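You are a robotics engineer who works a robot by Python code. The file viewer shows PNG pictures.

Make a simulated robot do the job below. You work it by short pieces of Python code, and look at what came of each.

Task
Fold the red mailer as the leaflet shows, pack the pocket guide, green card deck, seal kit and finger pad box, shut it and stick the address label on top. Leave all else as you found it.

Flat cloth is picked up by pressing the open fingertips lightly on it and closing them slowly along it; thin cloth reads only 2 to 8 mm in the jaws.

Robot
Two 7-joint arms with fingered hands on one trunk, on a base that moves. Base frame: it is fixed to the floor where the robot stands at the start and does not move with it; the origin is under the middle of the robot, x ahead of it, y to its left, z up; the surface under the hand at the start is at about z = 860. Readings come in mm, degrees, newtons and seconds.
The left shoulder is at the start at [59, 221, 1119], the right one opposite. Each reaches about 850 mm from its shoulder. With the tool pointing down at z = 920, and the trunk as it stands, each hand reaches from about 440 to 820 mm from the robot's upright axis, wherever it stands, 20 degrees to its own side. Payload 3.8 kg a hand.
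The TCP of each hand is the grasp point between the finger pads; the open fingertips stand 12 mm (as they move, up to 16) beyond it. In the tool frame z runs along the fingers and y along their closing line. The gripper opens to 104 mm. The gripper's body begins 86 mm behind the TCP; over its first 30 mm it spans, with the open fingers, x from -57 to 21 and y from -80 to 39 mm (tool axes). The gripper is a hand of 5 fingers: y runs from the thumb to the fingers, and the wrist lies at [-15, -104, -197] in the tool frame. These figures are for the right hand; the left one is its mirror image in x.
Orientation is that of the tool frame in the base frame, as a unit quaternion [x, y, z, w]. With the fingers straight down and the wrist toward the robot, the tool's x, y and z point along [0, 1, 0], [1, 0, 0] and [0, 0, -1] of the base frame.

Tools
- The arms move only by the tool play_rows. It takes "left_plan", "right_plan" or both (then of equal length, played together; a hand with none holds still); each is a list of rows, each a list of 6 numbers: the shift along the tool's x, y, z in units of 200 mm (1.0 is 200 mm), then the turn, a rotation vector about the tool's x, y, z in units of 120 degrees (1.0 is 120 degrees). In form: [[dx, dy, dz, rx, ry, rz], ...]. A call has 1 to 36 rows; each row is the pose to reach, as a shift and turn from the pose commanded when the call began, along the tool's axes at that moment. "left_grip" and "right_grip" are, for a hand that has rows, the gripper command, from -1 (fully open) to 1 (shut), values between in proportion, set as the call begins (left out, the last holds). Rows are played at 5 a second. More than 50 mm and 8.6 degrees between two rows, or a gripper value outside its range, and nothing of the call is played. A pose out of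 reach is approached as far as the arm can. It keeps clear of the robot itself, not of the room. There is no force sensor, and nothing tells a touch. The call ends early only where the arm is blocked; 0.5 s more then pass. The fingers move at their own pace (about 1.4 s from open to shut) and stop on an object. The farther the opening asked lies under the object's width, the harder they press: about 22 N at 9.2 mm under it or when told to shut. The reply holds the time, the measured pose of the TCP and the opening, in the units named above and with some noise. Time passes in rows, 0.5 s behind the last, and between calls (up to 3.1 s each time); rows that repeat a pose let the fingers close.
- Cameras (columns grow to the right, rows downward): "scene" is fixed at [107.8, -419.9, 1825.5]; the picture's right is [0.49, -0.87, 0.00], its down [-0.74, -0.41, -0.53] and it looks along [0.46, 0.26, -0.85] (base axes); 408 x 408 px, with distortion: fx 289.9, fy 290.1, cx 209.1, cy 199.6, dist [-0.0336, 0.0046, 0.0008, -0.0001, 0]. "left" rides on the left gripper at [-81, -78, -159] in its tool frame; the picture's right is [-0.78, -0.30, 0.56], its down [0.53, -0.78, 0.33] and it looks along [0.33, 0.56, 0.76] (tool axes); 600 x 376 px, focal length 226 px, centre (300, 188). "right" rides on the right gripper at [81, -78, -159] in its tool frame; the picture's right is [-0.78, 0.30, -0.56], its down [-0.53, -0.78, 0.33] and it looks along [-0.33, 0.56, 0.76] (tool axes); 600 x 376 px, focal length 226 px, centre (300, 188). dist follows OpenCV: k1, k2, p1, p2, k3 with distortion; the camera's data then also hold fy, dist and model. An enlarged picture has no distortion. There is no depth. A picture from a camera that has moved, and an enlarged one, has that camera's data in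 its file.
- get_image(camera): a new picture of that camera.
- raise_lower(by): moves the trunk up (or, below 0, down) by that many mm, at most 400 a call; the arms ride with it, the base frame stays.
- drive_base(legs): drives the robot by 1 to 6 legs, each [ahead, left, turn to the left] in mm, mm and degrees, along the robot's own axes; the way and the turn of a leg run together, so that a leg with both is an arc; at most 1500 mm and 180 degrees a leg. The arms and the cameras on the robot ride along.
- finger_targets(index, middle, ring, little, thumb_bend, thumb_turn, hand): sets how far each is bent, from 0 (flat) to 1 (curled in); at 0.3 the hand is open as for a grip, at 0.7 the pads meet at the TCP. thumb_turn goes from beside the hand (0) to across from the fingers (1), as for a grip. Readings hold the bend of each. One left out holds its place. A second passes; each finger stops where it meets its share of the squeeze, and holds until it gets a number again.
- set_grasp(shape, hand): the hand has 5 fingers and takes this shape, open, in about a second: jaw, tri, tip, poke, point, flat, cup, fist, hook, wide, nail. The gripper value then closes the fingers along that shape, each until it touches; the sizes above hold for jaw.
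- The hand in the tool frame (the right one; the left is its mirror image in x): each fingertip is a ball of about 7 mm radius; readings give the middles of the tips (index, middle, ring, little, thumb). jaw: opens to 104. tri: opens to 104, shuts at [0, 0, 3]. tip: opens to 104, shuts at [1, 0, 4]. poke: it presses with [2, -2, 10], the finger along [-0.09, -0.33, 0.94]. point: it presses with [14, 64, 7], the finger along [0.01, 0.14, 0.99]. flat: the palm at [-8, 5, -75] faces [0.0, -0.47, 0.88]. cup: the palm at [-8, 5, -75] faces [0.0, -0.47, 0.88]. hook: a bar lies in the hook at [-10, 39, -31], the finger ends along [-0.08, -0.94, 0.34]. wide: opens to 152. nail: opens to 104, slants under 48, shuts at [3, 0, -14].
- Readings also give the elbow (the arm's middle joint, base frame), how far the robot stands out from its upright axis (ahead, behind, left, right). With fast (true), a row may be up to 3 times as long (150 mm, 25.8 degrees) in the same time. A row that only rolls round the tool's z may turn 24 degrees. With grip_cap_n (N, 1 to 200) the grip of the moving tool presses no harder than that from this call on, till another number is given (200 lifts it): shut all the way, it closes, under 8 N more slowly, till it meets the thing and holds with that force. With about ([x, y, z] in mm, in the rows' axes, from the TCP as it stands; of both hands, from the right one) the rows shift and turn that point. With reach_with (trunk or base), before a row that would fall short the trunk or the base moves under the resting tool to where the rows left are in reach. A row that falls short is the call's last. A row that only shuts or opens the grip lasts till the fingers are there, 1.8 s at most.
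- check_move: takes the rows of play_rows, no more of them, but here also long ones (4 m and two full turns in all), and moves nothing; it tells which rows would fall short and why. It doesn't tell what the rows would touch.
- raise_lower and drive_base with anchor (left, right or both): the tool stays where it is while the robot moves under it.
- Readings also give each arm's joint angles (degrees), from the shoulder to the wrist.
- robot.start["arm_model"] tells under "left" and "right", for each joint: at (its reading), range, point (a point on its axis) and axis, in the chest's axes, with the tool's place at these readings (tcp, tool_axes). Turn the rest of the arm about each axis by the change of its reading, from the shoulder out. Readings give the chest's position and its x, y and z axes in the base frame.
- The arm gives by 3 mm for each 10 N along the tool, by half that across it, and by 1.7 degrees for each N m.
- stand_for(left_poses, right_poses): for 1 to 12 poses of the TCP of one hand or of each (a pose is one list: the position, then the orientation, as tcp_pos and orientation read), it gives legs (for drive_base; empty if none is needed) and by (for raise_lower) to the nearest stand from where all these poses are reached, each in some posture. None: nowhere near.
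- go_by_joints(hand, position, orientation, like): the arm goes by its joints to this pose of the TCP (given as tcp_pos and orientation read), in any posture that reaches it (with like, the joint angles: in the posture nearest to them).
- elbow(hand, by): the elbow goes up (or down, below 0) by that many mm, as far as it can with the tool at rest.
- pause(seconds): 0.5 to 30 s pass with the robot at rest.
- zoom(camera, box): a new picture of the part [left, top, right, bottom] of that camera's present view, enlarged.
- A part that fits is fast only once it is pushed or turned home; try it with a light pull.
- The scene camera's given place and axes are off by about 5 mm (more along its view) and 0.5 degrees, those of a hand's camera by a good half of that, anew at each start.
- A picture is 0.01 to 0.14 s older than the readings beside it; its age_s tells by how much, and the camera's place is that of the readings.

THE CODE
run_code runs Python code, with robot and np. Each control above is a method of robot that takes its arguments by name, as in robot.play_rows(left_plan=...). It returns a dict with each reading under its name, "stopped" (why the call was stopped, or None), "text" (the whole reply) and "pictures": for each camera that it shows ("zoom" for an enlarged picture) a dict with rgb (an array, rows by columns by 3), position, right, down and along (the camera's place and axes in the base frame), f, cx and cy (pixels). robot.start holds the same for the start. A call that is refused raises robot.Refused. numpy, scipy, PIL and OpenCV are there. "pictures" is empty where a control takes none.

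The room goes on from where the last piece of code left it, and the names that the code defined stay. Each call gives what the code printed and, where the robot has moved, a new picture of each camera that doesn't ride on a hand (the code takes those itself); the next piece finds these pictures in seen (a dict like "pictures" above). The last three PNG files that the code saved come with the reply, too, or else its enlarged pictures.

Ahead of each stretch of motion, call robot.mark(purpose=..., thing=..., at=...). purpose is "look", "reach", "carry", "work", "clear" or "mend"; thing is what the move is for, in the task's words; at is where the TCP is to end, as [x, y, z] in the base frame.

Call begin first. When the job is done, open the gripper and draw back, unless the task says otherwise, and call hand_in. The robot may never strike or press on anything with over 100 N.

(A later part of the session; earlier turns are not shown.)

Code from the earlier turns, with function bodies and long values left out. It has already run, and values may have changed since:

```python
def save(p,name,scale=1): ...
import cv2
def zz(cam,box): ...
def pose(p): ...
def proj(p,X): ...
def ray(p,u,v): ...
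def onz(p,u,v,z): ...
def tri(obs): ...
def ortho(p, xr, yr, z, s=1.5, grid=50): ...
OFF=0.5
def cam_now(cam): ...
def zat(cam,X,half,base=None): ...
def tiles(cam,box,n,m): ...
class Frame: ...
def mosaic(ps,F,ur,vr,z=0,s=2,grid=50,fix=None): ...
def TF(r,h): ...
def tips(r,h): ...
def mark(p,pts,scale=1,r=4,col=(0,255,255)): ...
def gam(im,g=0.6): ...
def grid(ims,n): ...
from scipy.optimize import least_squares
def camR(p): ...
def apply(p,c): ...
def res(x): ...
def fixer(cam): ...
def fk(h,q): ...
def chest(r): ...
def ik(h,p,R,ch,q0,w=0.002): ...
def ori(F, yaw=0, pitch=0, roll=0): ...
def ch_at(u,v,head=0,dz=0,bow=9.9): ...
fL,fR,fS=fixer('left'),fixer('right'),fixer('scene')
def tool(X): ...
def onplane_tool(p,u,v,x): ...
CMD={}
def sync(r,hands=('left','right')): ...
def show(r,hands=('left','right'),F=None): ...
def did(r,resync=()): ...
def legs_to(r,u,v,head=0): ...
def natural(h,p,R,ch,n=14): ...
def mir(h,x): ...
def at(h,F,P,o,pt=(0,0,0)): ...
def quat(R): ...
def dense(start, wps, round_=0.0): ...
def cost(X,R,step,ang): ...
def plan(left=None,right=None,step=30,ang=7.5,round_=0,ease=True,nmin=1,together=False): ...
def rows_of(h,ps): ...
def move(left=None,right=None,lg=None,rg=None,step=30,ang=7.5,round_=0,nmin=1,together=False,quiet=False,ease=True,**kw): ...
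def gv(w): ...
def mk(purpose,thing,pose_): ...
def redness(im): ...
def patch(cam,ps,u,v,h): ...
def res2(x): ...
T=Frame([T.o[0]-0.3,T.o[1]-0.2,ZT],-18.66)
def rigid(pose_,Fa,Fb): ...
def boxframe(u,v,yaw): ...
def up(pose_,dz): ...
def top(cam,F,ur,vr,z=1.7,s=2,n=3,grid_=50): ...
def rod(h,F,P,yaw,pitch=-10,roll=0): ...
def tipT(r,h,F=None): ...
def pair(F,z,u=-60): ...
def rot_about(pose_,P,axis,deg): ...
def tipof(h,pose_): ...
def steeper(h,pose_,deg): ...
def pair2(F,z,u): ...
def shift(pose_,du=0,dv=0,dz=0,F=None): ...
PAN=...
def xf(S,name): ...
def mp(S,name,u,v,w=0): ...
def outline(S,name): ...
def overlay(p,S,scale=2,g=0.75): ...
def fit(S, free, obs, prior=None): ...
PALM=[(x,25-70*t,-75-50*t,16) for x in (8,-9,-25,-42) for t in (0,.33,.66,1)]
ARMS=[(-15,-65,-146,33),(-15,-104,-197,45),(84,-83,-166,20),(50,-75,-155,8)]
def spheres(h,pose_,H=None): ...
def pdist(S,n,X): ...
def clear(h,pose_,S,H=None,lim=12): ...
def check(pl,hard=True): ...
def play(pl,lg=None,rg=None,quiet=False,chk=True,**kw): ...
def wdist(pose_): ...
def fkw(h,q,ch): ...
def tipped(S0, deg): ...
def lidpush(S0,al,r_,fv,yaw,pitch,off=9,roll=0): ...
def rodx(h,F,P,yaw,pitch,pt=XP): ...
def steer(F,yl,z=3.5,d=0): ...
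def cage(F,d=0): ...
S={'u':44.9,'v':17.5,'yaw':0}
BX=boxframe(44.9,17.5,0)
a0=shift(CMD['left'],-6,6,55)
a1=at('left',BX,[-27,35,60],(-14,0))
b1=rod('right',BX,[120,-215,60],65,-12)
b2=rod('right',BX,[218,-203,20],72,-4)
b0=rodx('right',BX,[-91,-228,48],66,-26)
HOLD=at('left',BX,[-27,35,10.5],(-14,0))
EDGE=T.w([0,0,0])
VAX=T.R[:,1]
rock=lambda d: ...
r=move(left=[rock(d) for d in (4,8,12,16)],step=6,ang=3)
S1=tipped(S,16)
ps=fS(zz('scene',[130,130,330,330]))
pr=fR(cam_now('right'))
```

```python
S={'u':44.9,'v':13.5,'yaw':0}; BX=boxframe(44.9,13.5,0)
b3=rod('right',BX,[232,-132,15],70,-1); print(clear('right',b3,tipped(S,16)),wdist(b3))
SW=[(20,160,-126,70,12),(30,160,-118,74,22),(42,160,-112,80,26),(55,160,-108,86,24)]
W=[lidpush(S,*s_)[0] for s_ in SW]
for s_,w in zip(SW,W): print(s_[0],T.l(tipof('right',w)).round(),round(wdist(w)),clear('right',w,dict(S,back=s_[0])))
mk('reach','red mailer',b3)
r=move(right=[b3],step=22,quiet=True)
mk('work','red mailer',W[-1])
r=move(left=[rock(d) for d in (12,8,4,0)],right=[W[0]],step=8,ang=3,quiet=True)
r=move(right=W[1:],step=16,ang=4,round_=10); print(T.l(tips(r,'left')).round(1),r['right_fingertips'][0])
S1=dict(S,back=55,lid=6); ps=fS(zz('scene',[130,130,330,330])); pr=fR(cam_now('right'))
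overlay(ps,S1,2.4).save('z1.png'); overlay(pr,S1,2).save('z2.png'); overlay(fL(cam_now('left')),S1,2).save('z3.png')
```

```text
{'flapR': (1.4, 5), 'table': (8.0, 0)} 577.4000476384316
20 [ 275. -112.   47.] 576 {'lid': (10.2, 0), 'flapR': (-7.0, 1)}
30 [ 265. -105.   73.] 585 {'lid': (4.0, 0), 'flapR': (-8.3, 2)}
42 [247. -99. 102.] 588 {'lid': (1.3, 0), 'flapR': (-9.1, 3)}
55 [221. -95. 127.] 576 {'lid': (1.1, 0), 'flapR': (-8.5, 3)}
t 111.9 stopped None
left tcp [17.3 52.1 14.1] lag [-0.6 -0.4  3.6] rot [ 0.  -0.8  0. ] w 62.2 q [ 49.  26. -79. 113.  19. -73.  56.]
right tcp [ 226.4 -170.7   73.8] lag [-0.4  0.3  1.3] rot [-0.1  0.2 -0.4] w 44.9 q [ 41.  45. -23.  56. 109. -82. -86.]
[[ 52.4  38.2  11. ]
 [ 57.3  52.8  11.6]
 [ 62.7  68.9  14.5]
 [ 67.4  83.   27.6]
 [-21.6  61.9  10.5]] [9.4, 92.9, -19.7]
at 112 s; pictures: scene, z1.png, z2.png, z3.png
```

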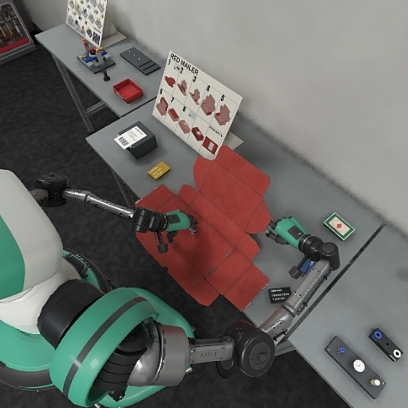

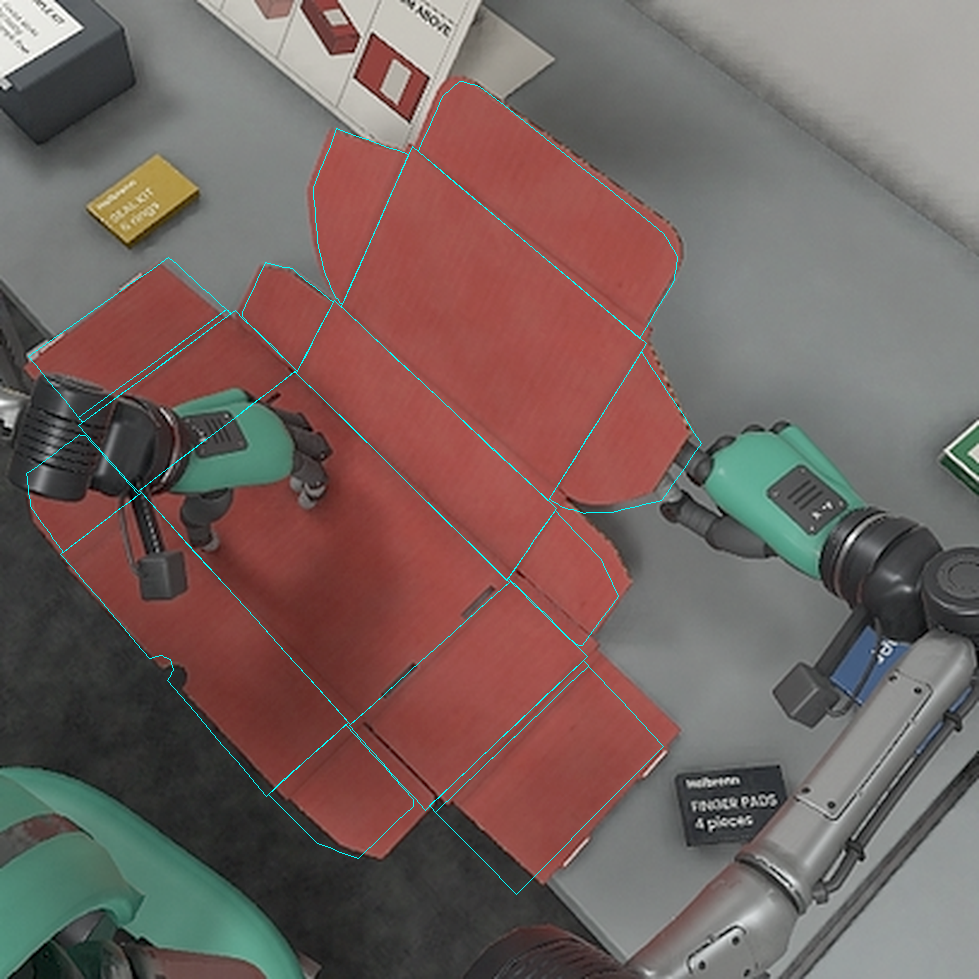

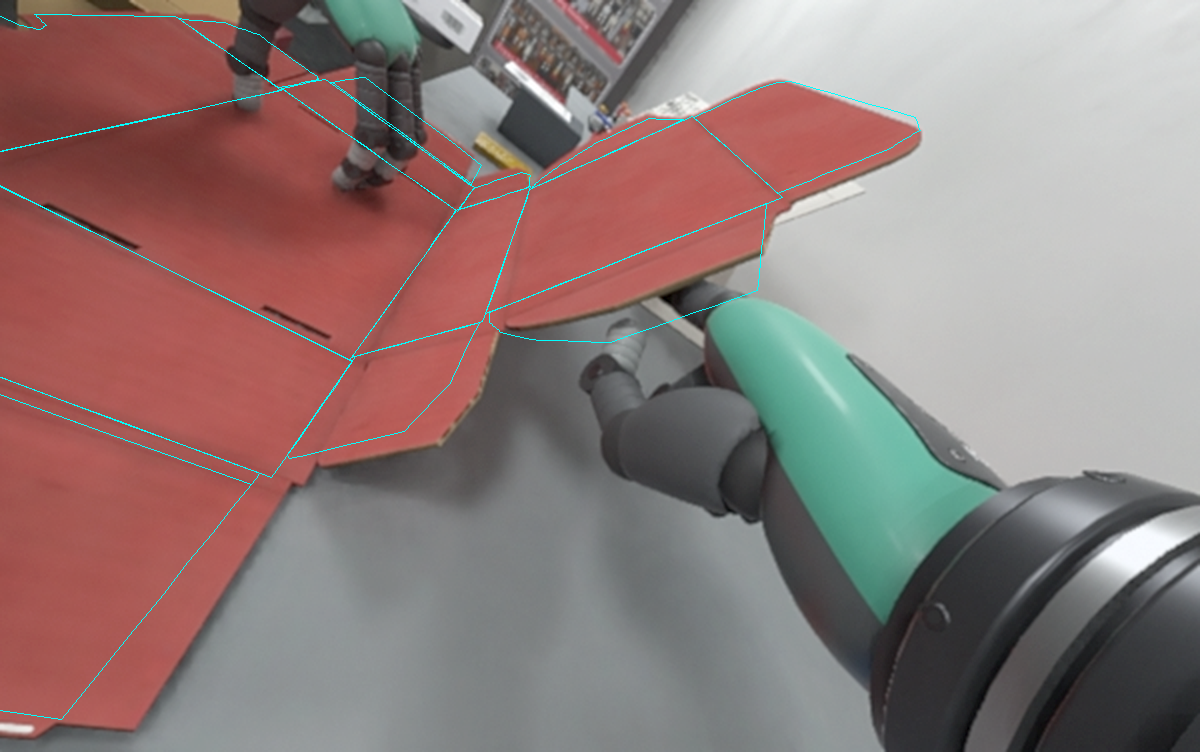

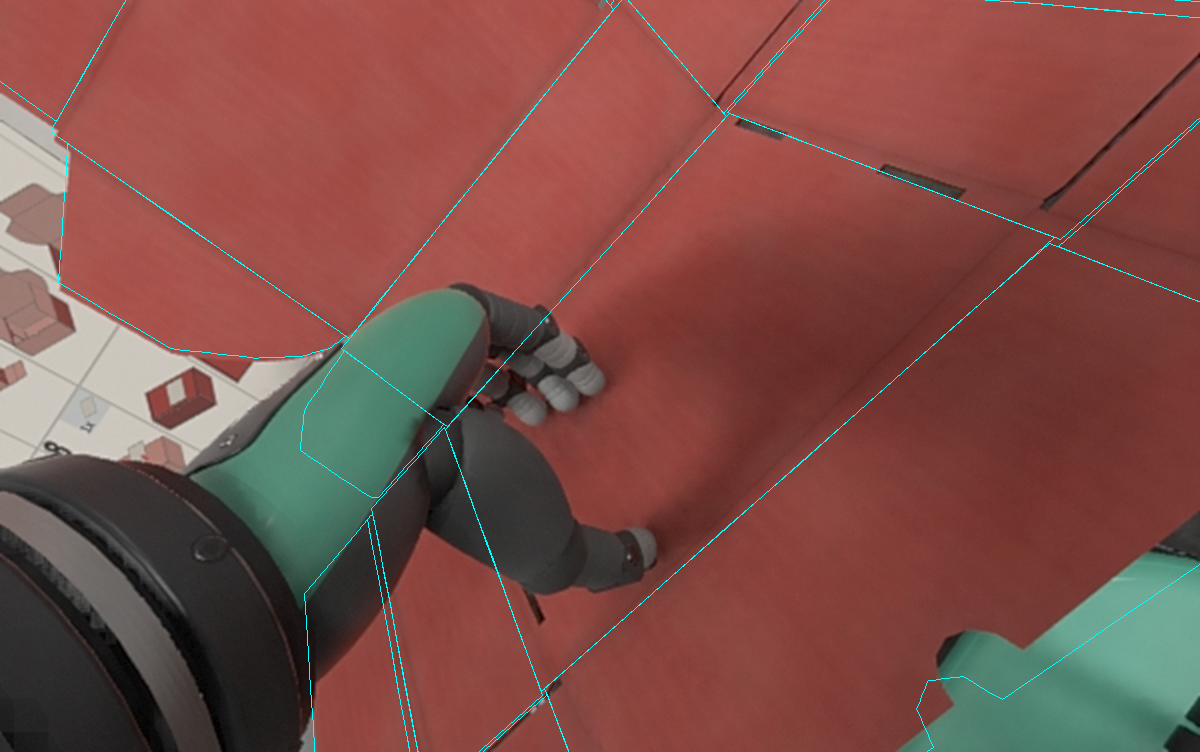

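```python
from scipy.ndimage import map_coordinates
def redmap(p):
    a=p['rgb'].astype(np.float32); return cv2.GaussianBlur((a[...,0]-np.maximum(a[...,1],a[...,2]))/(a[...,0]+a[...,1]+25),(0,0),0.7)
def sil(p,S,k=2):
    H,W=p['rgb'].shape[:2]; m=np.zeros((H*k,W*k),np.uint8)
    for n in PAN:
        X=outline(S,n); X=np.concatenate([np.linspace(X[i],X[(i+1)%len(X)],12,endpoint=False) for i in range(len(X))])
        X=X[((X-p['position'])@p['along'])>10]
        if len(X)>2: cv2.fillPoly(m,[np.round(np.clip(proj(p,X),-8000,8000)*k).astype(np.int32)],1)
    return m
EDG=[(n,np.array(a,float)+(np.array(b,float)-np.array(a,float))*t,(np.array(b,float)-a)/np.linalg.norm(np.array(b,float)-a)) for n in PAN for a,b in zip(PAN[n][3],PAN[n][3][1:]+PAN[n][3][:1]) for t in (np.arange(max(1,int(np.linalg.norm(np.subtract(b,a))/10)))+.5)/max(1,int(np.linalg.norm(np.subtract(b,a))/10))]
EN=np.array([e[0] for e in EDG]); EP=np.array([[*e[1],0] for e in EDG]); ED=np.array([[*e[2],0] for e in EDG])
def epts(S,L):
    X=np.zeros_like(L)
    for n in PAN:
        R,t=xf(S,n); m=EN==n; X[m]=L[m]@R.T+t
    return X
def autofit(S,free,pics,rads=(14,9,5,3),verbose=True):
    S=dict(S); reds=[redmap(p) for p in pics]; x00=np.array([S.get(k,0) for k in free],float)
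    for rad in rads:
        X=epts(S,EP); X2=epts(S,EP+ED); M=[]
        for p,rm in zip(pics,reds):
            H,W=rm.shape; dep=(X-p['position'])@p['along']; uv=proj(p,X); t=proj(p,X2)-uv; t/=np.linalg.norm(t,axis=1,keepdims=True)+1e-9; nn=np.stack([t[:,1],-t[:,0]],1)
            m=cv2.morphologyEx(sil(p,S),cv2.MORPH_CLOSE,np.ones((5,5),np.uint8))
            for i in np.where((dep>25)&(uv[:,0]>4)&(uv[:,0]<W-4)&(uv[:,1]>4)&(uv[:,1]<H-4))[0]:
                A=m[int((uv[i,1]+nn[i,1]*2.5)*2),int((uv[i,0]+nn[i,0]*2.5)*2)]; Bm=m[int((uv[i,1]-nn[i,1]*2.5)*2),int((uv[i,0]-nn[i,0]*2.5)*2)]
                if A==Bm: continue
                o=nn[i]*(1 if Bm else -1); px=p['f']/dep[i]; s_=np.arange(-rad*px-2,rad*px+2,0.5); q=uv[i]+s_[:,None]*o
                v=map_coordinates(rm,[q[:,1]-OFF,q[:,0]-OFF],order=1,mode='nearest'); cr=np.where((v[:-1]>=0.15)&(v[1:]<0.15))[0]
                if len(cr)==0: continue
                j=cr[np.abs(s_[cr]).argmin()]; d=s_[j]+0.5*(v[j]-0.15)/(v[j]-v[j+1]); M.append((p,i,uv[i]+d*o,o,px))
        G=[(p,np.array([m_[1] for m_ in M if m_[0] is p]),np.array([m_[2] for m_ in M if m_[0] is p]),np.array([m_[3] for m_ in M if m_[0] is p]),np.array([m_[4] for m_ in M if m_[0] is p])) for p in pics]
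        def f(x):
            X=epts(dict(S,**dict(zip(free,x))),EP)
            return np.concatenate([((proj(p,X[i])-q)*o).sum(1)/px for p,i,q,o,px in G if len(i)]+[(x-x00)*0.08])
        s=least_squares(f,np.array([S.get(k,0) for k in free],float),loss='cauchy',f_scale=max(1,rad/4)); S.update(zip(free,s.x.round(1).tolist()))
    if verbose:
        sd=np.sqrt(np.diag(np.linalg.inv(s.jac.T@s.jac))); print('n',len(M),'med',np.median(np.abs(s.fun[:len(M)])).round(2),{k:(S[k],round(float(e),1)) for k,e in zip(free,sd)})
    return S
def snap(box=(130,130,330,330)): return [fS(zz('scene',list(box))),fR(cam_now('right')),fL(cam_now('left'))]
def view(P,S):
    overlay(P[0],S,2.4).save('z1.png'); overlay(P[1],S,2).save('z2.png'); overlay(P[2],S,2).save('z3.png')
P=snap(); S=autofit(dict(S1,u=48,v=10,yaw=2),['u','v','yaw','back','lid','tuck','flapR','flapL','earBR','earBL','front','sideR','sideL'],P)
HJAW=np.array([(x,y,z,rr) for x in (6,-11,-27) for y,z,rr in ((39,3.7,7),(44,-10,8.5),(46,-33,9.5),(37,-52,9),(27,-70,12))]+[(-42,41,-13,7),(-42,42,-40,9),(0,-40,3.5,7.5),(0,-44,-16,9),(0,-40,-44,12),(0,-30,-70,18)]+PALM+ARMS,float)
for al in (112,118,124): print(al,clear('left',CMD['left'],dict(S,back=al,lid=0),HJAW,lim=15),clear('left',CMD['left'],dict(S,back=al,lid=10),HJAW,lim=15))
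```

```text
n 367 med 0.73 {'u': (47.1, 0.2), 'v': (7.5, 0.2), 'yaw': (2.8, 0.0), 'back': (53.5, 0.6), 'lid': (7.4, 0.8), 'tuck': (1.0, 0.5), 'flapR': (19.2, 0.5), 'flapL': (1.3, 0.5), 'earBR': (0.6, 0.8), 'earBL': (3.4, 0.7), 'front': (1.9, 0.3), 'sideR': (2.2, 0.6), 'sideL': (2.8, 0.2)}
112 {'base': (-2.6, 17), 'front': (4.7, 17), 'lid': (14.5, 33), 'table': (-0.2, 0)} {'base': (-2.6, 17), 'front': (4.7, 17), 'lid': (9.1, 33), 'table': (-0.2, 0)}
118 {'base': (-2.6, 17), 'front': (4.7, 17), 'back': (12.6, 16), 'lid': (3.5, 33), 'table': (-0.2, 0)} {'base': (-2.6, 17), 'front': (4.7, 17), 'back': (12.6, 16), 'lid': (-2.2, 33), 'tuck': (-3.9, 38), 'table': (-0.2, 0)}
124 {'base': (-2.6, 17), 'front': (4.7, 17), 'back': (5.4, 16), 'lid': (-7.7, 33), 'tuck': (2.9, 38), 'flapL': (13.5, 34), 'table': (-0.2, 0)} {'base': (-2.6, 17), 'front': (4.7, 17), 'back': (5.4, 16), 'lid': (-13.5, 33), 'tuck': (-33.9, 38), 'flapL': (3.1, 36), 'table': (-0.2, 0)}
at 112 s; pictures: 491_zoom.png
```

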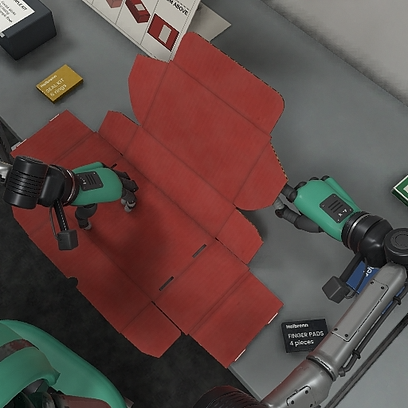

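```python
S0_={k:S[k] for k in ('u','v','yaw')}
SW=[(70,158,-102,94,20),(85,155,-97,100,14),(100,150,-93,104,10),(115,145,-93,106,8)]
W=[lidpush(S0_,*s_)[0] for s_ in SW]
for s_,w in zip(SW,W): print(s_[0],T.l(tipof('right',w)).round(),round(wdist(w)),clear('right',w,dict(S0_,back=s_[0])))
mk('work','red mailer',W[-1])
r=move(right=W,step=18,ang=4,round_=10); print(r['right_fingertips'][0])
P=snap(); S2=autofit(dict(S,back=112,lid=7,flapR=10),['u','v','yaw','back','lid','tuck','flapR','flapL'],P)
overlay(P[0],S2,2.4).save('z1.png')
wb=lidpush(S0_,72,152,-97,98,16)[0]
mk('clear','red mailer',wb)
r=move(right=[W[2],W[1],wb],step=22,ang=4,round_=10,quiet=True)
P=snap(); S3=autofit(dict(S,back=88,lid=3,flapR=3),['u','v','yaw','back','lid','tuck','flapR','flapL'],P,rads=(30,20,12,6,3))
overlay(P[0],S3,2.4).save('z2.png'); overlay(P[1],S3,2).save('z3.png')
```

```text
70 [191. -88. 147.] 566 {'lid': (-0.5, 1), 'flapR': (-8.5, 5)}
85 [151. -85. 155.] 538 {'lid': (1.0, 1), 'flapR': (-3.4, 16)}
100 [111. -82. 150.] 507 {'lid': (1.1, 0), 'flapR': (0.2, 16)}
115 [ 75. -84. 136.] 478 {'lid': (1.1, 0), 'flapR': (2.3, 16)}
t 114.4 stopped None
left tcp [16.2 51.5 13.8] lag [-1.7 -1.   3.3] rot [-0.1 -0.6 -0.2] w 62.2 q [ 49.  26. -79. 113.  20. -73.  56.]
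right tcp [ 109.9 -166.2  106.6] lag [-0.4 -0.4  1.7] rot [ 0.1  0.1 -0.1] w 46.0 q [ 31.  60. -25.  91. 108. -87. -78.]
[10.0, 95.1, -22.9]
n 508 med 1.06 {'u': (46.6, 0.2), 'v': (7.5, 0.2), 'yaw': (2.3, 0.1), 'back': (106.4, 0.2), 'lid': (10.0, 0.3), 'tuck': (15.1, 3.6), 'flapR': (21.6, 3.1), 'flapL': (3.6, 0.5)}
n 265 med 0.68 {'u': (46.4, 0.1), 'v': (7.3, 0.2), 'yaw': (2.6, 0.1), 'back': (71.2, 0.4), 'lid': (33.0, 0.7), 'tuck': (-57.1, 3.5), 'flapR': (-14.4, 1.4), 'flapL': (-17.5, 1.2)}
at 116 s; pictures: scene, z1.png, z2.png, z3.png
```

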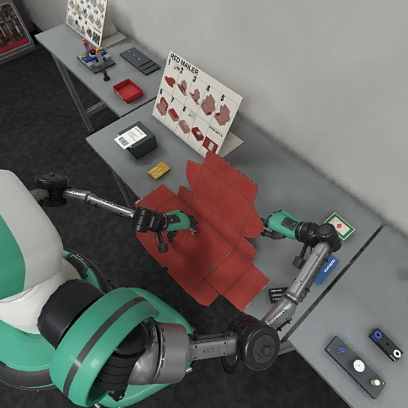

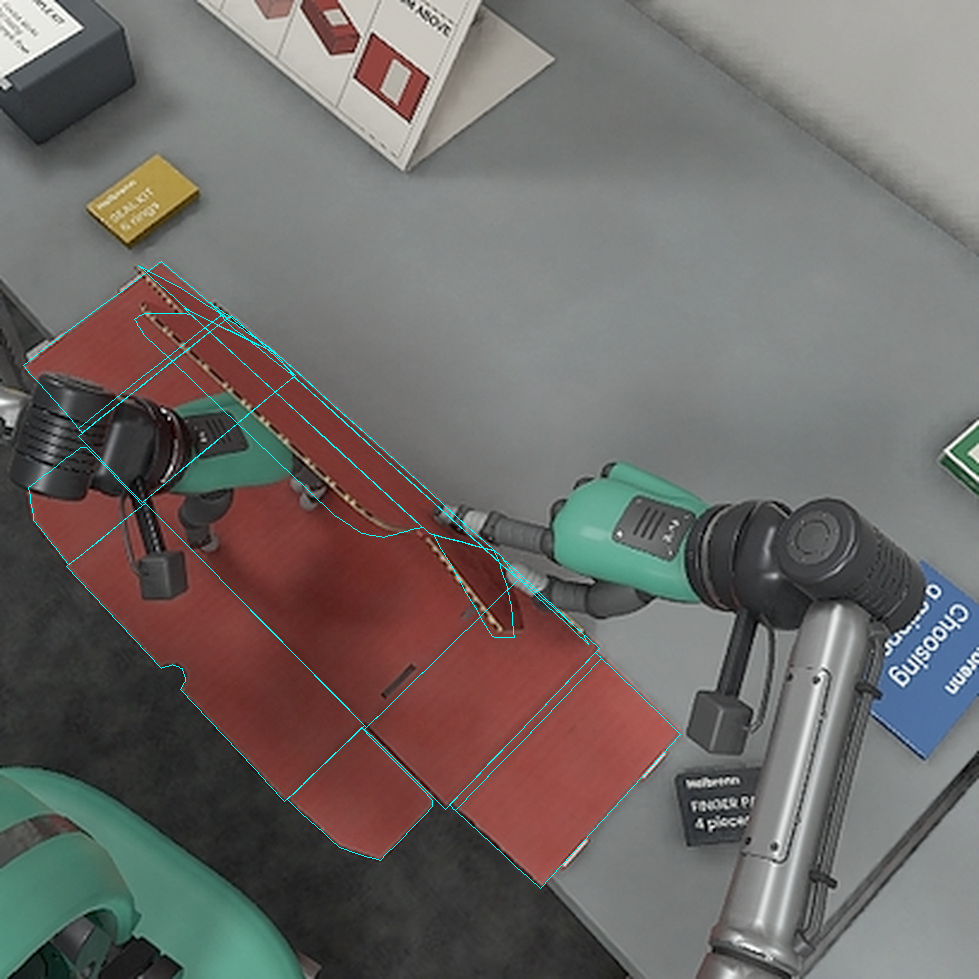

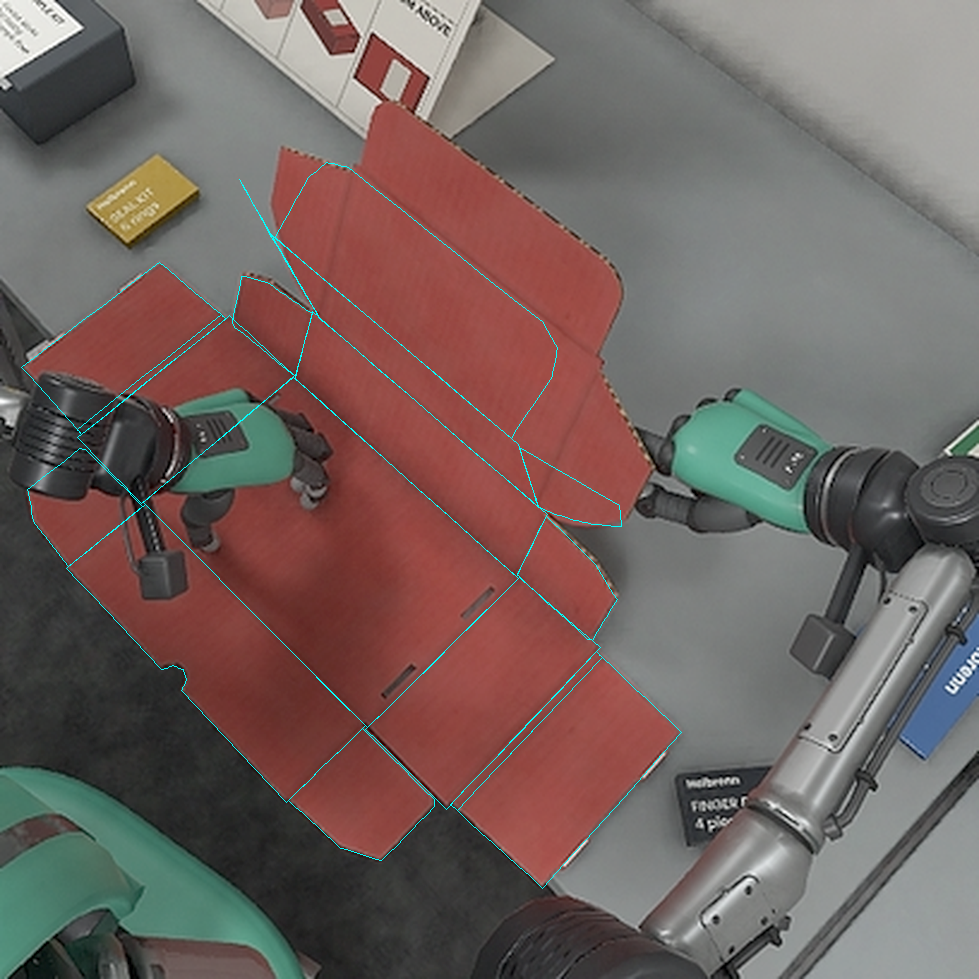

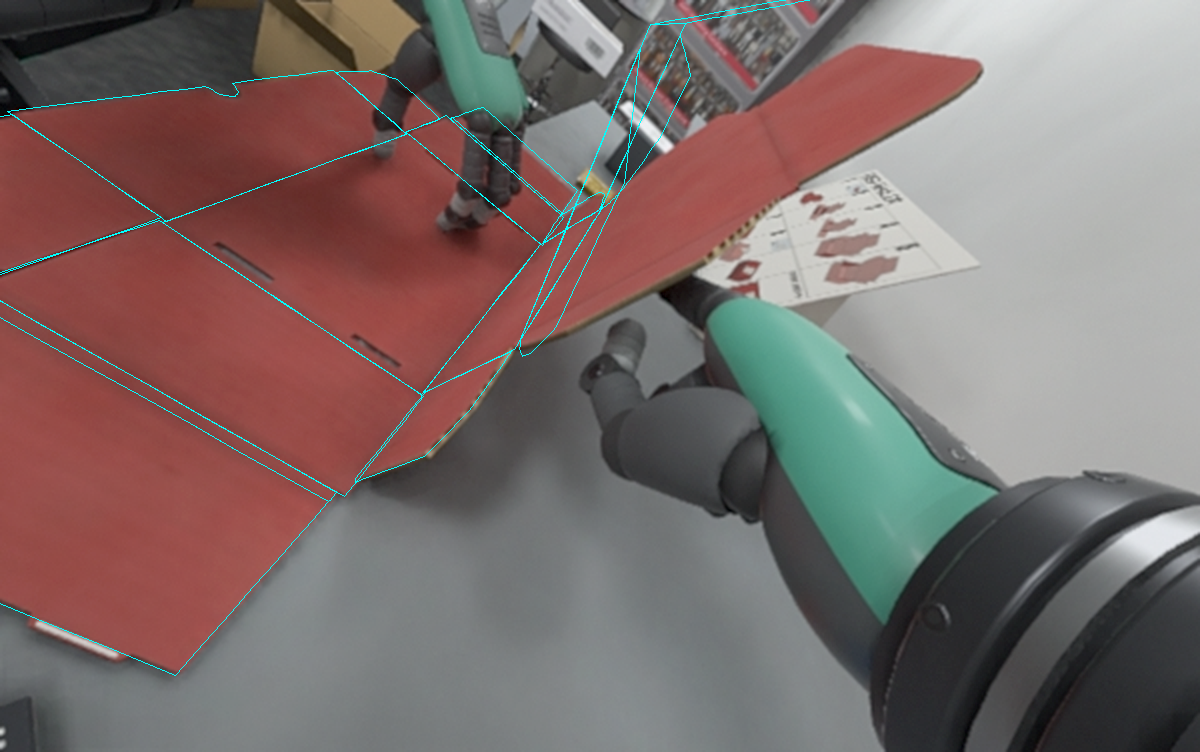

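```python
S3=autofit(dict(S,back=71,lid=4,flapR=12,tuck=2,flapL=2),['u','v','yaw','back','lid','tuck','flapR','flapL'],P,rads=(10,6,3))
print(clear('right',TF(r,'right'),S3),r['right_fingertips'][0])
overlay(P[0],S3,2.4).save('z1.png')
gam(mark(fR(zat('right',tips(r,'right')[0],45)),tips(r,'right')[:1],2,7)).save('z2.png')
```

```text
n 358 med 0.61 {'u': (46.4, 0.1), 'v': (7.3, 0.2), 'yaw': (2.6, 0.0), 'back': (71.1, 0.3), 'lid': (3.0, 0.5), 'tuck': (-1.2, 0.6), 'flapR': (14.1, 0.4), 'flapL': (3.1, 0.7)}
{'lid': (0.6, 1), 'flapR': (1.3, 1)} [10.4, 93.9, -21.6]
at 116 s; pictures: z1.png, z2.png
```

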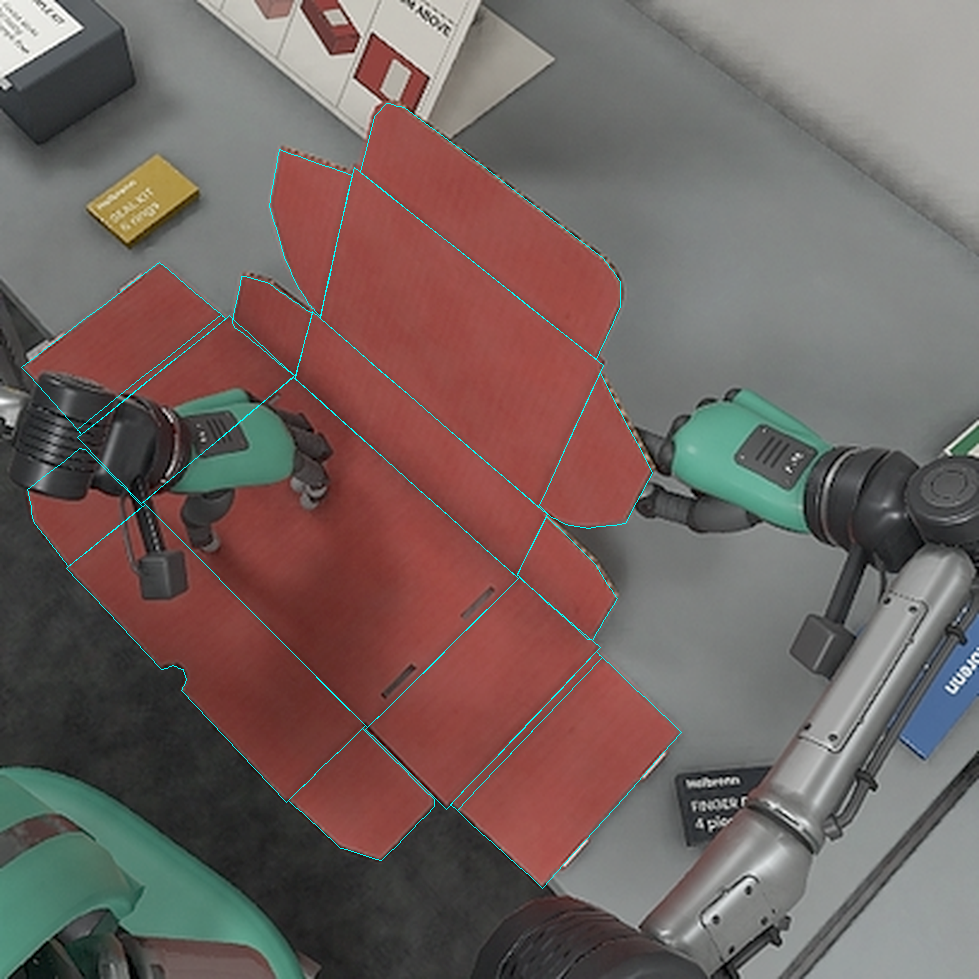

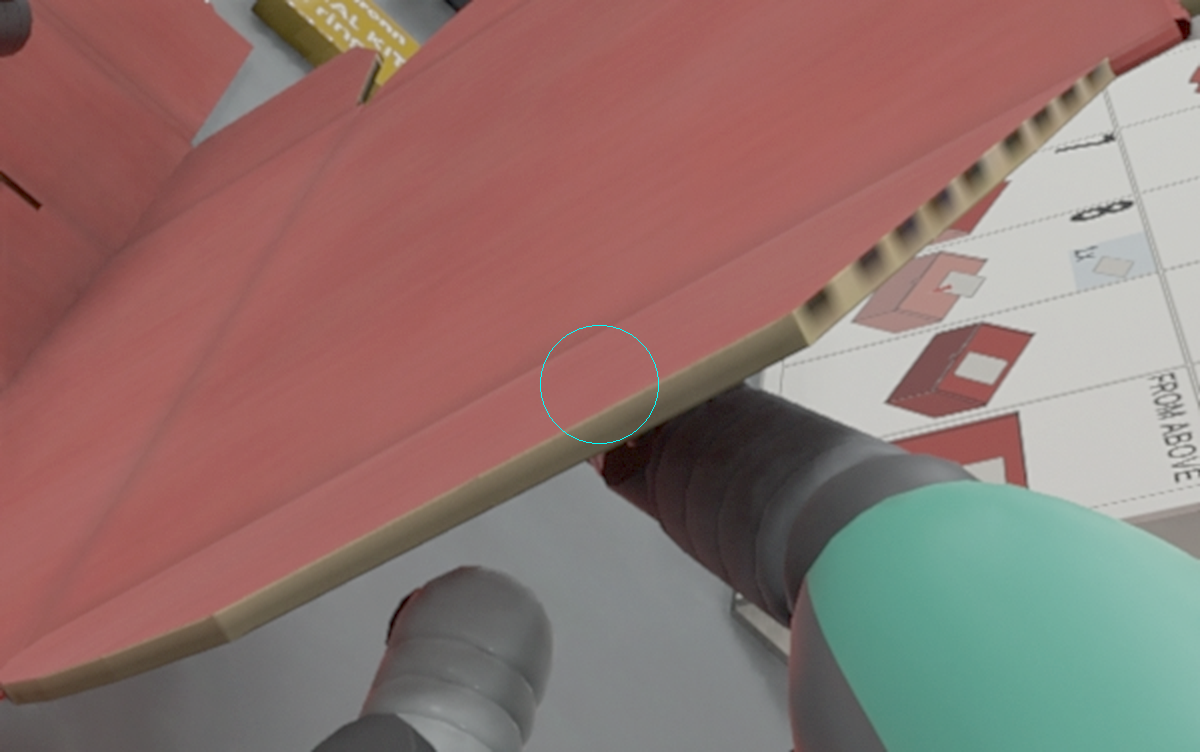

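```python
S=S3; S0_={k:S[k] for k in ('u','v','yaw')}; BX=boxframe(S['u'],S['v'],S['yaw'])
HSHUT=np.array([(x,y,z,rr) for x in (6,-11,-27) for y,z,rr in ((7.5,3.7,7),(15,-7,8.5),(25,-29,9.5),(27,-50,9),(27,-70,12))]+[(-42,10,-12,7),(-42,24,-40,9),(0,-8,3,7.5),(0,-17,-14,9),(0,-27,-42,12),(0,-30,-70,18)]+PALM+ARMS,float)
THS=np.array([0,-8,3.])
for yaw,pitch,u in [(20,30,-28),(20,38,-28),(30,38,-28),(10,34,-28)]:
    a=at('left',BX,[u,40,9.5],(-yaw,pitch),THS)
    print(yaw,pitch,[(al,clear('left',a,dict(S0_,back=al,lid=6,front=2),HSHUT,lim=9)) for al in (135,)],T.l(spheres('left',a,HSHUT)[0][[-3,-2]]).round().tolist())
SW=[(85,125,-95,102,10),(100,112,-92,104,2),(118,106,-90,104,-10),(136,104,-88,102,-20)]
W=[lidpush(S0_,*s_,off=10)[0] for s_ in SW]
for s_,w in zip(SW,W): print(s_[0],T.l(tipof('right',w)).round(),round(wdist(w)),clear('right',w,dict(S0_,back=s_[0],flapR=12,earBR=3)))
```

```text
20 30 [(135, {'base': (-0.1, 17), 'lid': (-16.1, 33), 'flapL': (5.6, 34), 'table': (2.0, 17)})] [[-154.0, 115.0, 135.0], [-151.0, 11.0, 118.0]]
20 38 [(135, {'base': (-0.1, 17), 'lid': (-9.0, 33), 'flapL': (7.8, 33), 'table': (2.0, 17)})] [[-169.0, 120.0, 108.0], [-164.0, 15.0, 96.0]]
30 38 [(135, {'base': (-0.1, 17), 'lid': (-14.2, 33), 'flapL': (4.2, 34), 'table': (2.0, 17)})] [[-153.0, 151.0, 108.0], [-167.0, 46.0, 96.0]]
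10 34 [(135, {'base': (-0.1, 17), 'lid': (-8.5, 33), 'table': (2.0, 17)})] [[-171.0, 86.0, 122.0], [-150.0, -17.0, 108.0]]
85 [148. -83. 125.] 542 {'lid': (2.2, 0), 'flapR': (3.2, 1)}
100 [118. -82. 113.] 506 {'lid': (2.2, 0), 'flapR': (6.9, 1)}
118 [ 87. -81.  99.] 457 {'lid': (2.1, 0), 'flapR': (11.2, 1)}
136 [ 60. -80.  81.] 415 {'lid': (2.1, 0)}
at 116 s; pictures: none, as the robot has not moved
```

```python
def wallpush(S0,al,r_,fv,yaw,pitch,off=9):
    S2=dict(S0,back=al,lid=0); return rod('right',T,T.l(mp(S2,'back',77+r_,fv,-off)),yaw,pitch)
SW=[(84,118,-95,104,6),(98,80,-92,108,-6),(116,66,-90,108,-18),(135,66,-88,104,-26)]
W=[wallpush(S0_,*s_) for s_ in SW]
for s_,w in zip(SW,W): print(s_[0],T.l(tipof('right',w)).round(),round(wdist(w)),clear('right',w,dict(S0_,back=s_[0],flapR=12,earBR=3),lim=15))
HL=at('left',BX,[-28,40,7.5],(-14,38),THS)
print(clear('left',HL,dict(S0_,back=135,lid=0,front=2),HSHUT,lim=12))
print(check(plan(left=[up(CMD['left'],12),up(HL,12),HL]),hard=False),check(plan(right=W),hard=False))
```

```text
84 [149. -83. 118.] 543 {'lid': (1.1, 0), 'flapR': (2.6, 1)}
98 [125. -81.  82.] 516 {'back': (2.4, 0), 'lid': (1.2, 0), 'flapR': (7.0, 1)}
116 [107. -80.  64.] 479 {'back': (1.1, 0), 'lid': (4.9, 0), 'flapR': (11.8, 1)}
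135 [ 87. -79.  54.] 443 {'back': (1.1, 0), 'lid': (4.9, 0)}
{'base': (-2.1, 17), 'lid': (3.0, 33), 'table': (-0.0, 17)}
True True
at 116 s; pictures: scene
```

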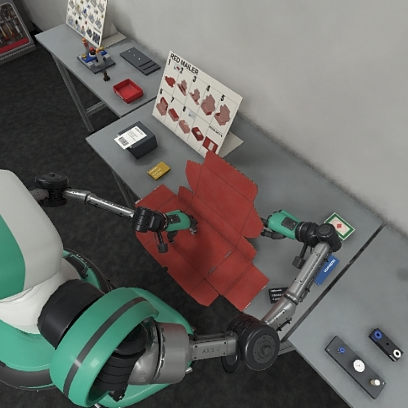

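```python
HL=at('left',BX,[-26,40,5.0],(-14,38),THS)
mk('reach','red mailer',HL)
r=move(left=[up(CMD['left'],12)],step=12,quiet=True)
r=move(left=[up(HL,16)],lg=1.0,step=10,ang=6,quiet=True)
r=move(left=[HL],step=6); print(BX.l(tips(r,'left')).round(1))
mk('work','red mailer',W[-1])
r=move(right=W,step=16,ang=5,round_=10); print(r['right_fingertips'][0],BX.l(tips(r,'left'))[4].round(1))
P=snap(); S2=autofit(dict(S,back=132,lid=2,flapR=12),['u','v','yaw','back','lid'],P,rads=(10,6,3))
view(P,S2)
```

```text
t 120.1 stopped None
left tcp [22.2 47.3 11.9] lag [-0.8  2.1 -0.4] rot [-0.3  0.1 -0.2] w 0.1 q [ 32.  33. -85. 114. -43. -56.  87.]
right tcp [ 205.1 -162.2   99.6] lag [-1.5  1.1  0.1] rot [ 0.   0.  -0.1] w 45.2 q [ 48.  46. -28.  60. 104. -92. -85.]
[[-17.9  32.6  11.6]
 [-16.4  49.1  10.4]
 [-12.1  67.9  14.3]
 [-14.9  83.1  24.4]
 [-22.4  41.5  10.9]]
t 122.9 stopped None
left tcp [22.  47.1 11.6] lag [-1.   1.9 -0.7] rot [-0.3  0.3 -0.2] w 0.1 q [ 32.  33. -85. 114. -43. -56.  86.]
right tcp [ 119.4 -163.1   78.6] lag [-0.2  1.1  1.3] rot [-0.  -0.1 -0.3] w 45.1 q [ 45.  56. -44. 100.  76. -92. -56.]
[7.9, 93.1, -20.1] [-21.4  40.5  10.5]
n 41 med 2.46 {'u': (40.3, 0.6), 'v': (5.6, 0.6), 'yaw': (3.6, 0.2), 'back': (130.3, 1.1), 'lid': (4.2, 1.7)}
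at 123 s; pictures: scene, z1.png, z2.png, z3.png
```

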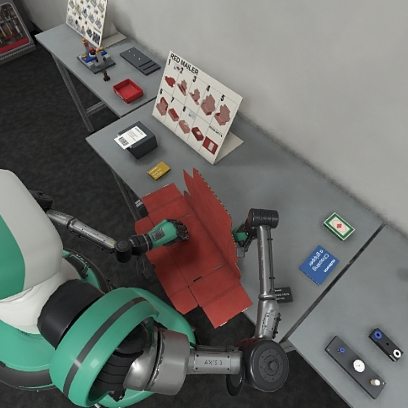

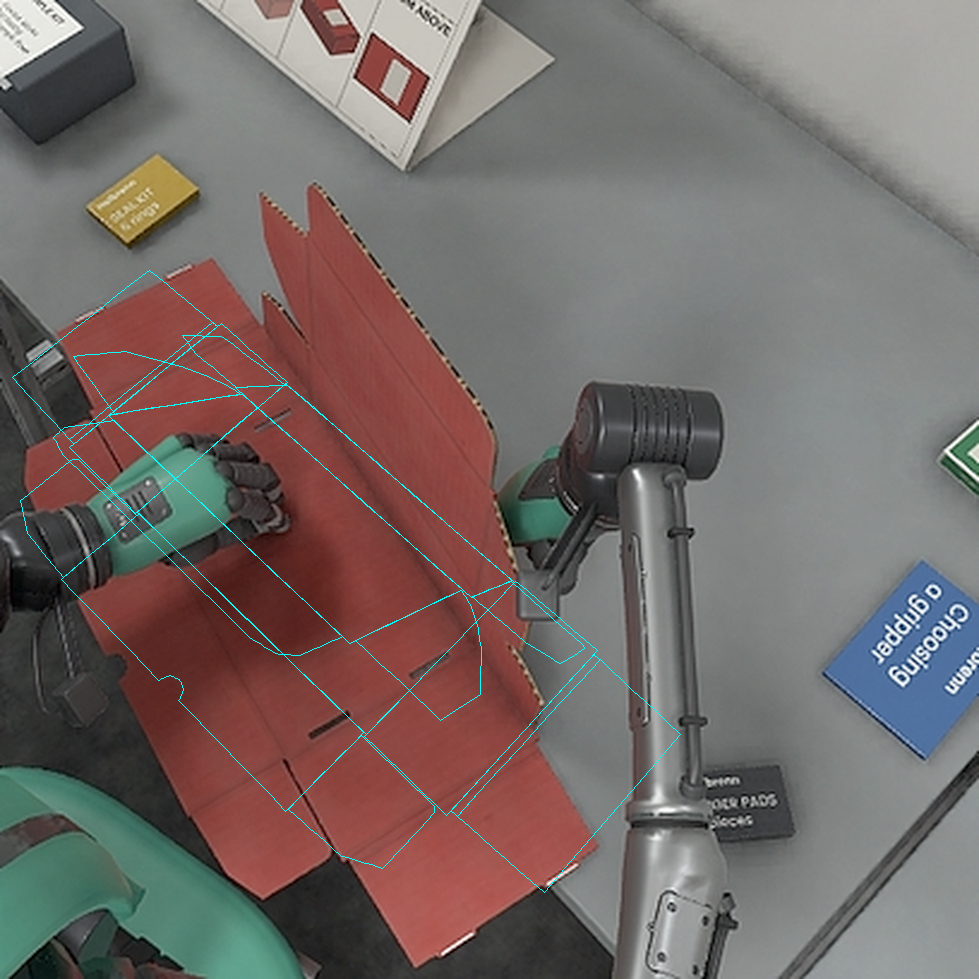

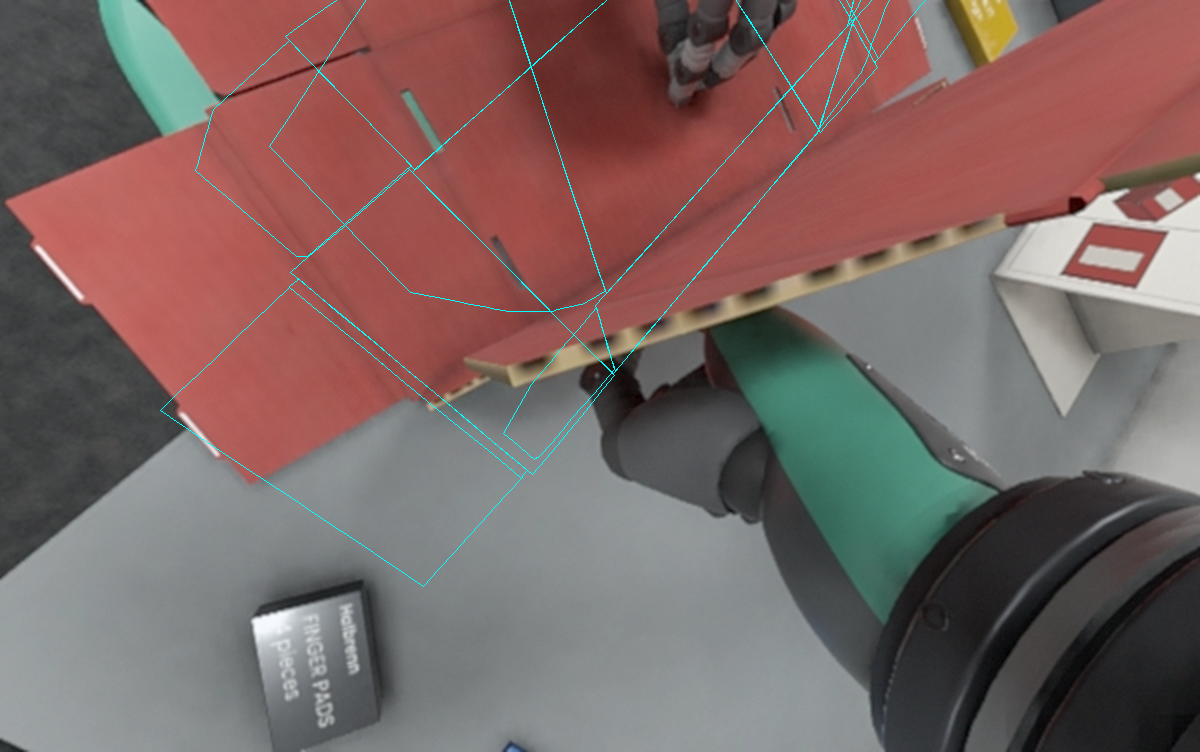

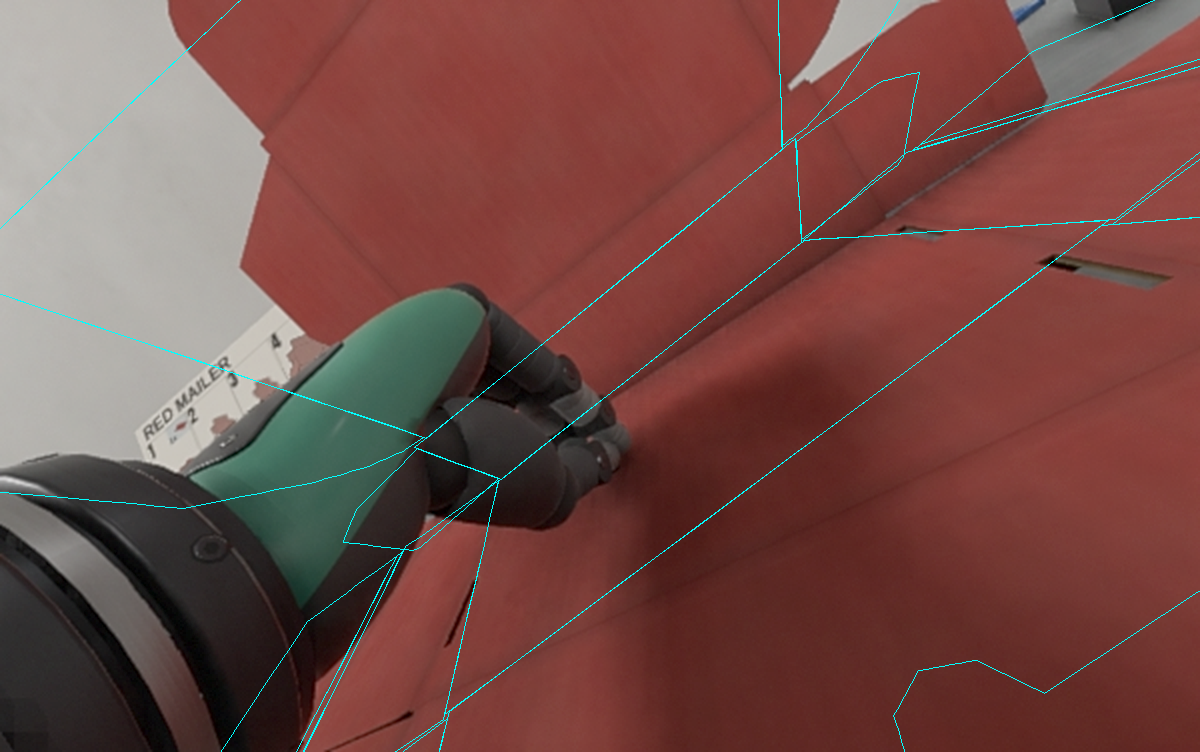

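```python
k=2.4; ps,pr,pl_=P
ob=[(ps,'base',40.6,114.3,272/k,419/k),(ps,'base',40.6,-114.3,428/k,668/k),(ps,'base',-40.6,-114.3,329/k,725/k),(ps,'innerR',71,-275.7,598/k,848/k),(ps,'innerR',-71,-275.7,416/k,966/k),(ps,'innerL',71,275.7,215/k,259/k),(ps,'flapL',272,175.8,263/k,193/k),(ps,'lid',302,110.3,306/k,233/k),
 (pr,'innerR',-71,-275.7,6/2,203/2),(pr,'innerR',71,-275.7,251/2,484/2),(pr,'base',-40.6,-114.3,421/2,121/2),(pl_,'back',152,-118.2,808/2,80/2),(pl_,'lid',302,110.3,262/2,143/2)]
S2=fit(dict(S,u=20,yaw=-13,back=90,lid=3),['u','v','yaw','back','lid'],ob)
S2=autofit(S2,['u','v','yaw','back','lid','flapR','flapL','earBR'],P,rads=(8,5,3))
overlay(P[0],S2,2.4).save('z1.png')
print(clear('right',TF(r,'right'),S2),boxframe(S2['u'],S2['v'],S2['yaw']).l(tips(r,'left'))[4])
```

```text
fit rms 1.96 {'u': 19.1, 'v': 6.9, 'yaw': -11.3, 'back': 89.0, 'lid': -1.0}
n 273 med 0.77 {'u': (16.8, 0.2), 'v': (4.9, 0.2), 'yaw': (-11.2, 0.1), 'back': (87.4, 0.7), 'lid': (1.7, 0.9), 'flapR': (14.6, 0.6), 'flapL': (1.5, 0.7), 'earBR': (0.0, 0.6)}
{'back': (-2.2, 0), 'lid': (0.9, 2), 'flapR': (5.1, 15)} [-1.92 42.35 10.52]
at 123 s; pictures: z1.png
```

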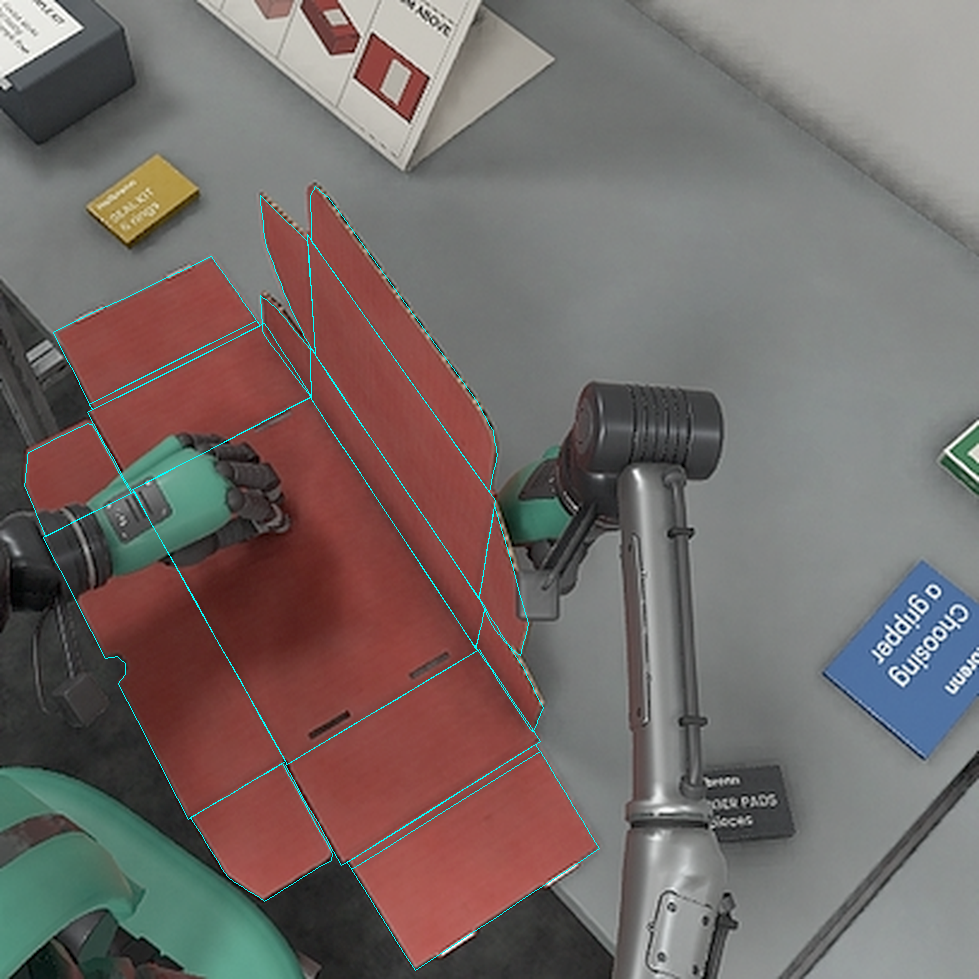

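```python
S=S2; BX=boxframe(S['u'],S['v'],S['yaw']); SN={'u':44,'v':3,'yaw':-7}
w70=wallpush(SN,68,110,-95,96,8,off=14)
a1=rod('left',BX,[35,-40,45],2,-8)
print(T.l(tipof('right',w70)).round(),wdist(w70),clear('left',a1,S,lim=30))
mk('mend','red mailer',a1)
r=move(left=[up(CMD['left'],25),a1],right=[w70],step=20,ang=6,round_=15,quiet=True)
r=did(robot.finger_targets(index=0.05,middle=1,ring=1,little=1,thumb_bend=1,thumb_turn=0.75,hand='left'))
r=did(robot.pause(seconds=1.5)); show(r); print(r['left_fingertips'],r['left_bend'])
P=snap(); S=autofit(dict(S,back=70,lid=2),['u','v','yaw','back','lid','flapR','flapL'],P,rads=(12,8,5,3)); print(clear('right',TF(r,'right'),S,lim=40))
view(P,S)
```

```text
[ 163. -107.   98.] 542.9201037096012 {}
t 128.3 stopped None
left tcp [-46.1  -8.7  38.8] lag [-1.2  0.4 -0.1] rot [ 0.2 -0.1  0. ] w 32.3 q [ 43.  14. -75. 115.  20. -92.  56.]
right tcp [ 181.6 -193.7   66.9] lag [-1.2 -0.1  0.5] rot [-0.1  0.2 -0.1] w 45.1 q [ 40.  53. -29.  70. 103. -86. -82.]
[[-9.2, 65.1, 0.4], [9.6, -20.3, -37.1], [23.1, -24.2, -41.4], [33.3, -19.2, -40.1], [-21.4, 35.4, -34.3]] [0.25, 0.9, 0.9, 0.87, 1.0, 0.84]
n 500 med 1.28 {'u': (9.7, 0.2), 'v': (7.7, 0.2), 'yaw': (-14.0, 0.0), 'back': (65.3, 0.3), 'lid': (3.2, 0.4), 'flapR': (13.0, 0.7), 'flapL': (1.8, 0.4)}
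{}
at 128 s; pictures: scene, z1.png, z2.png, z3.png
```

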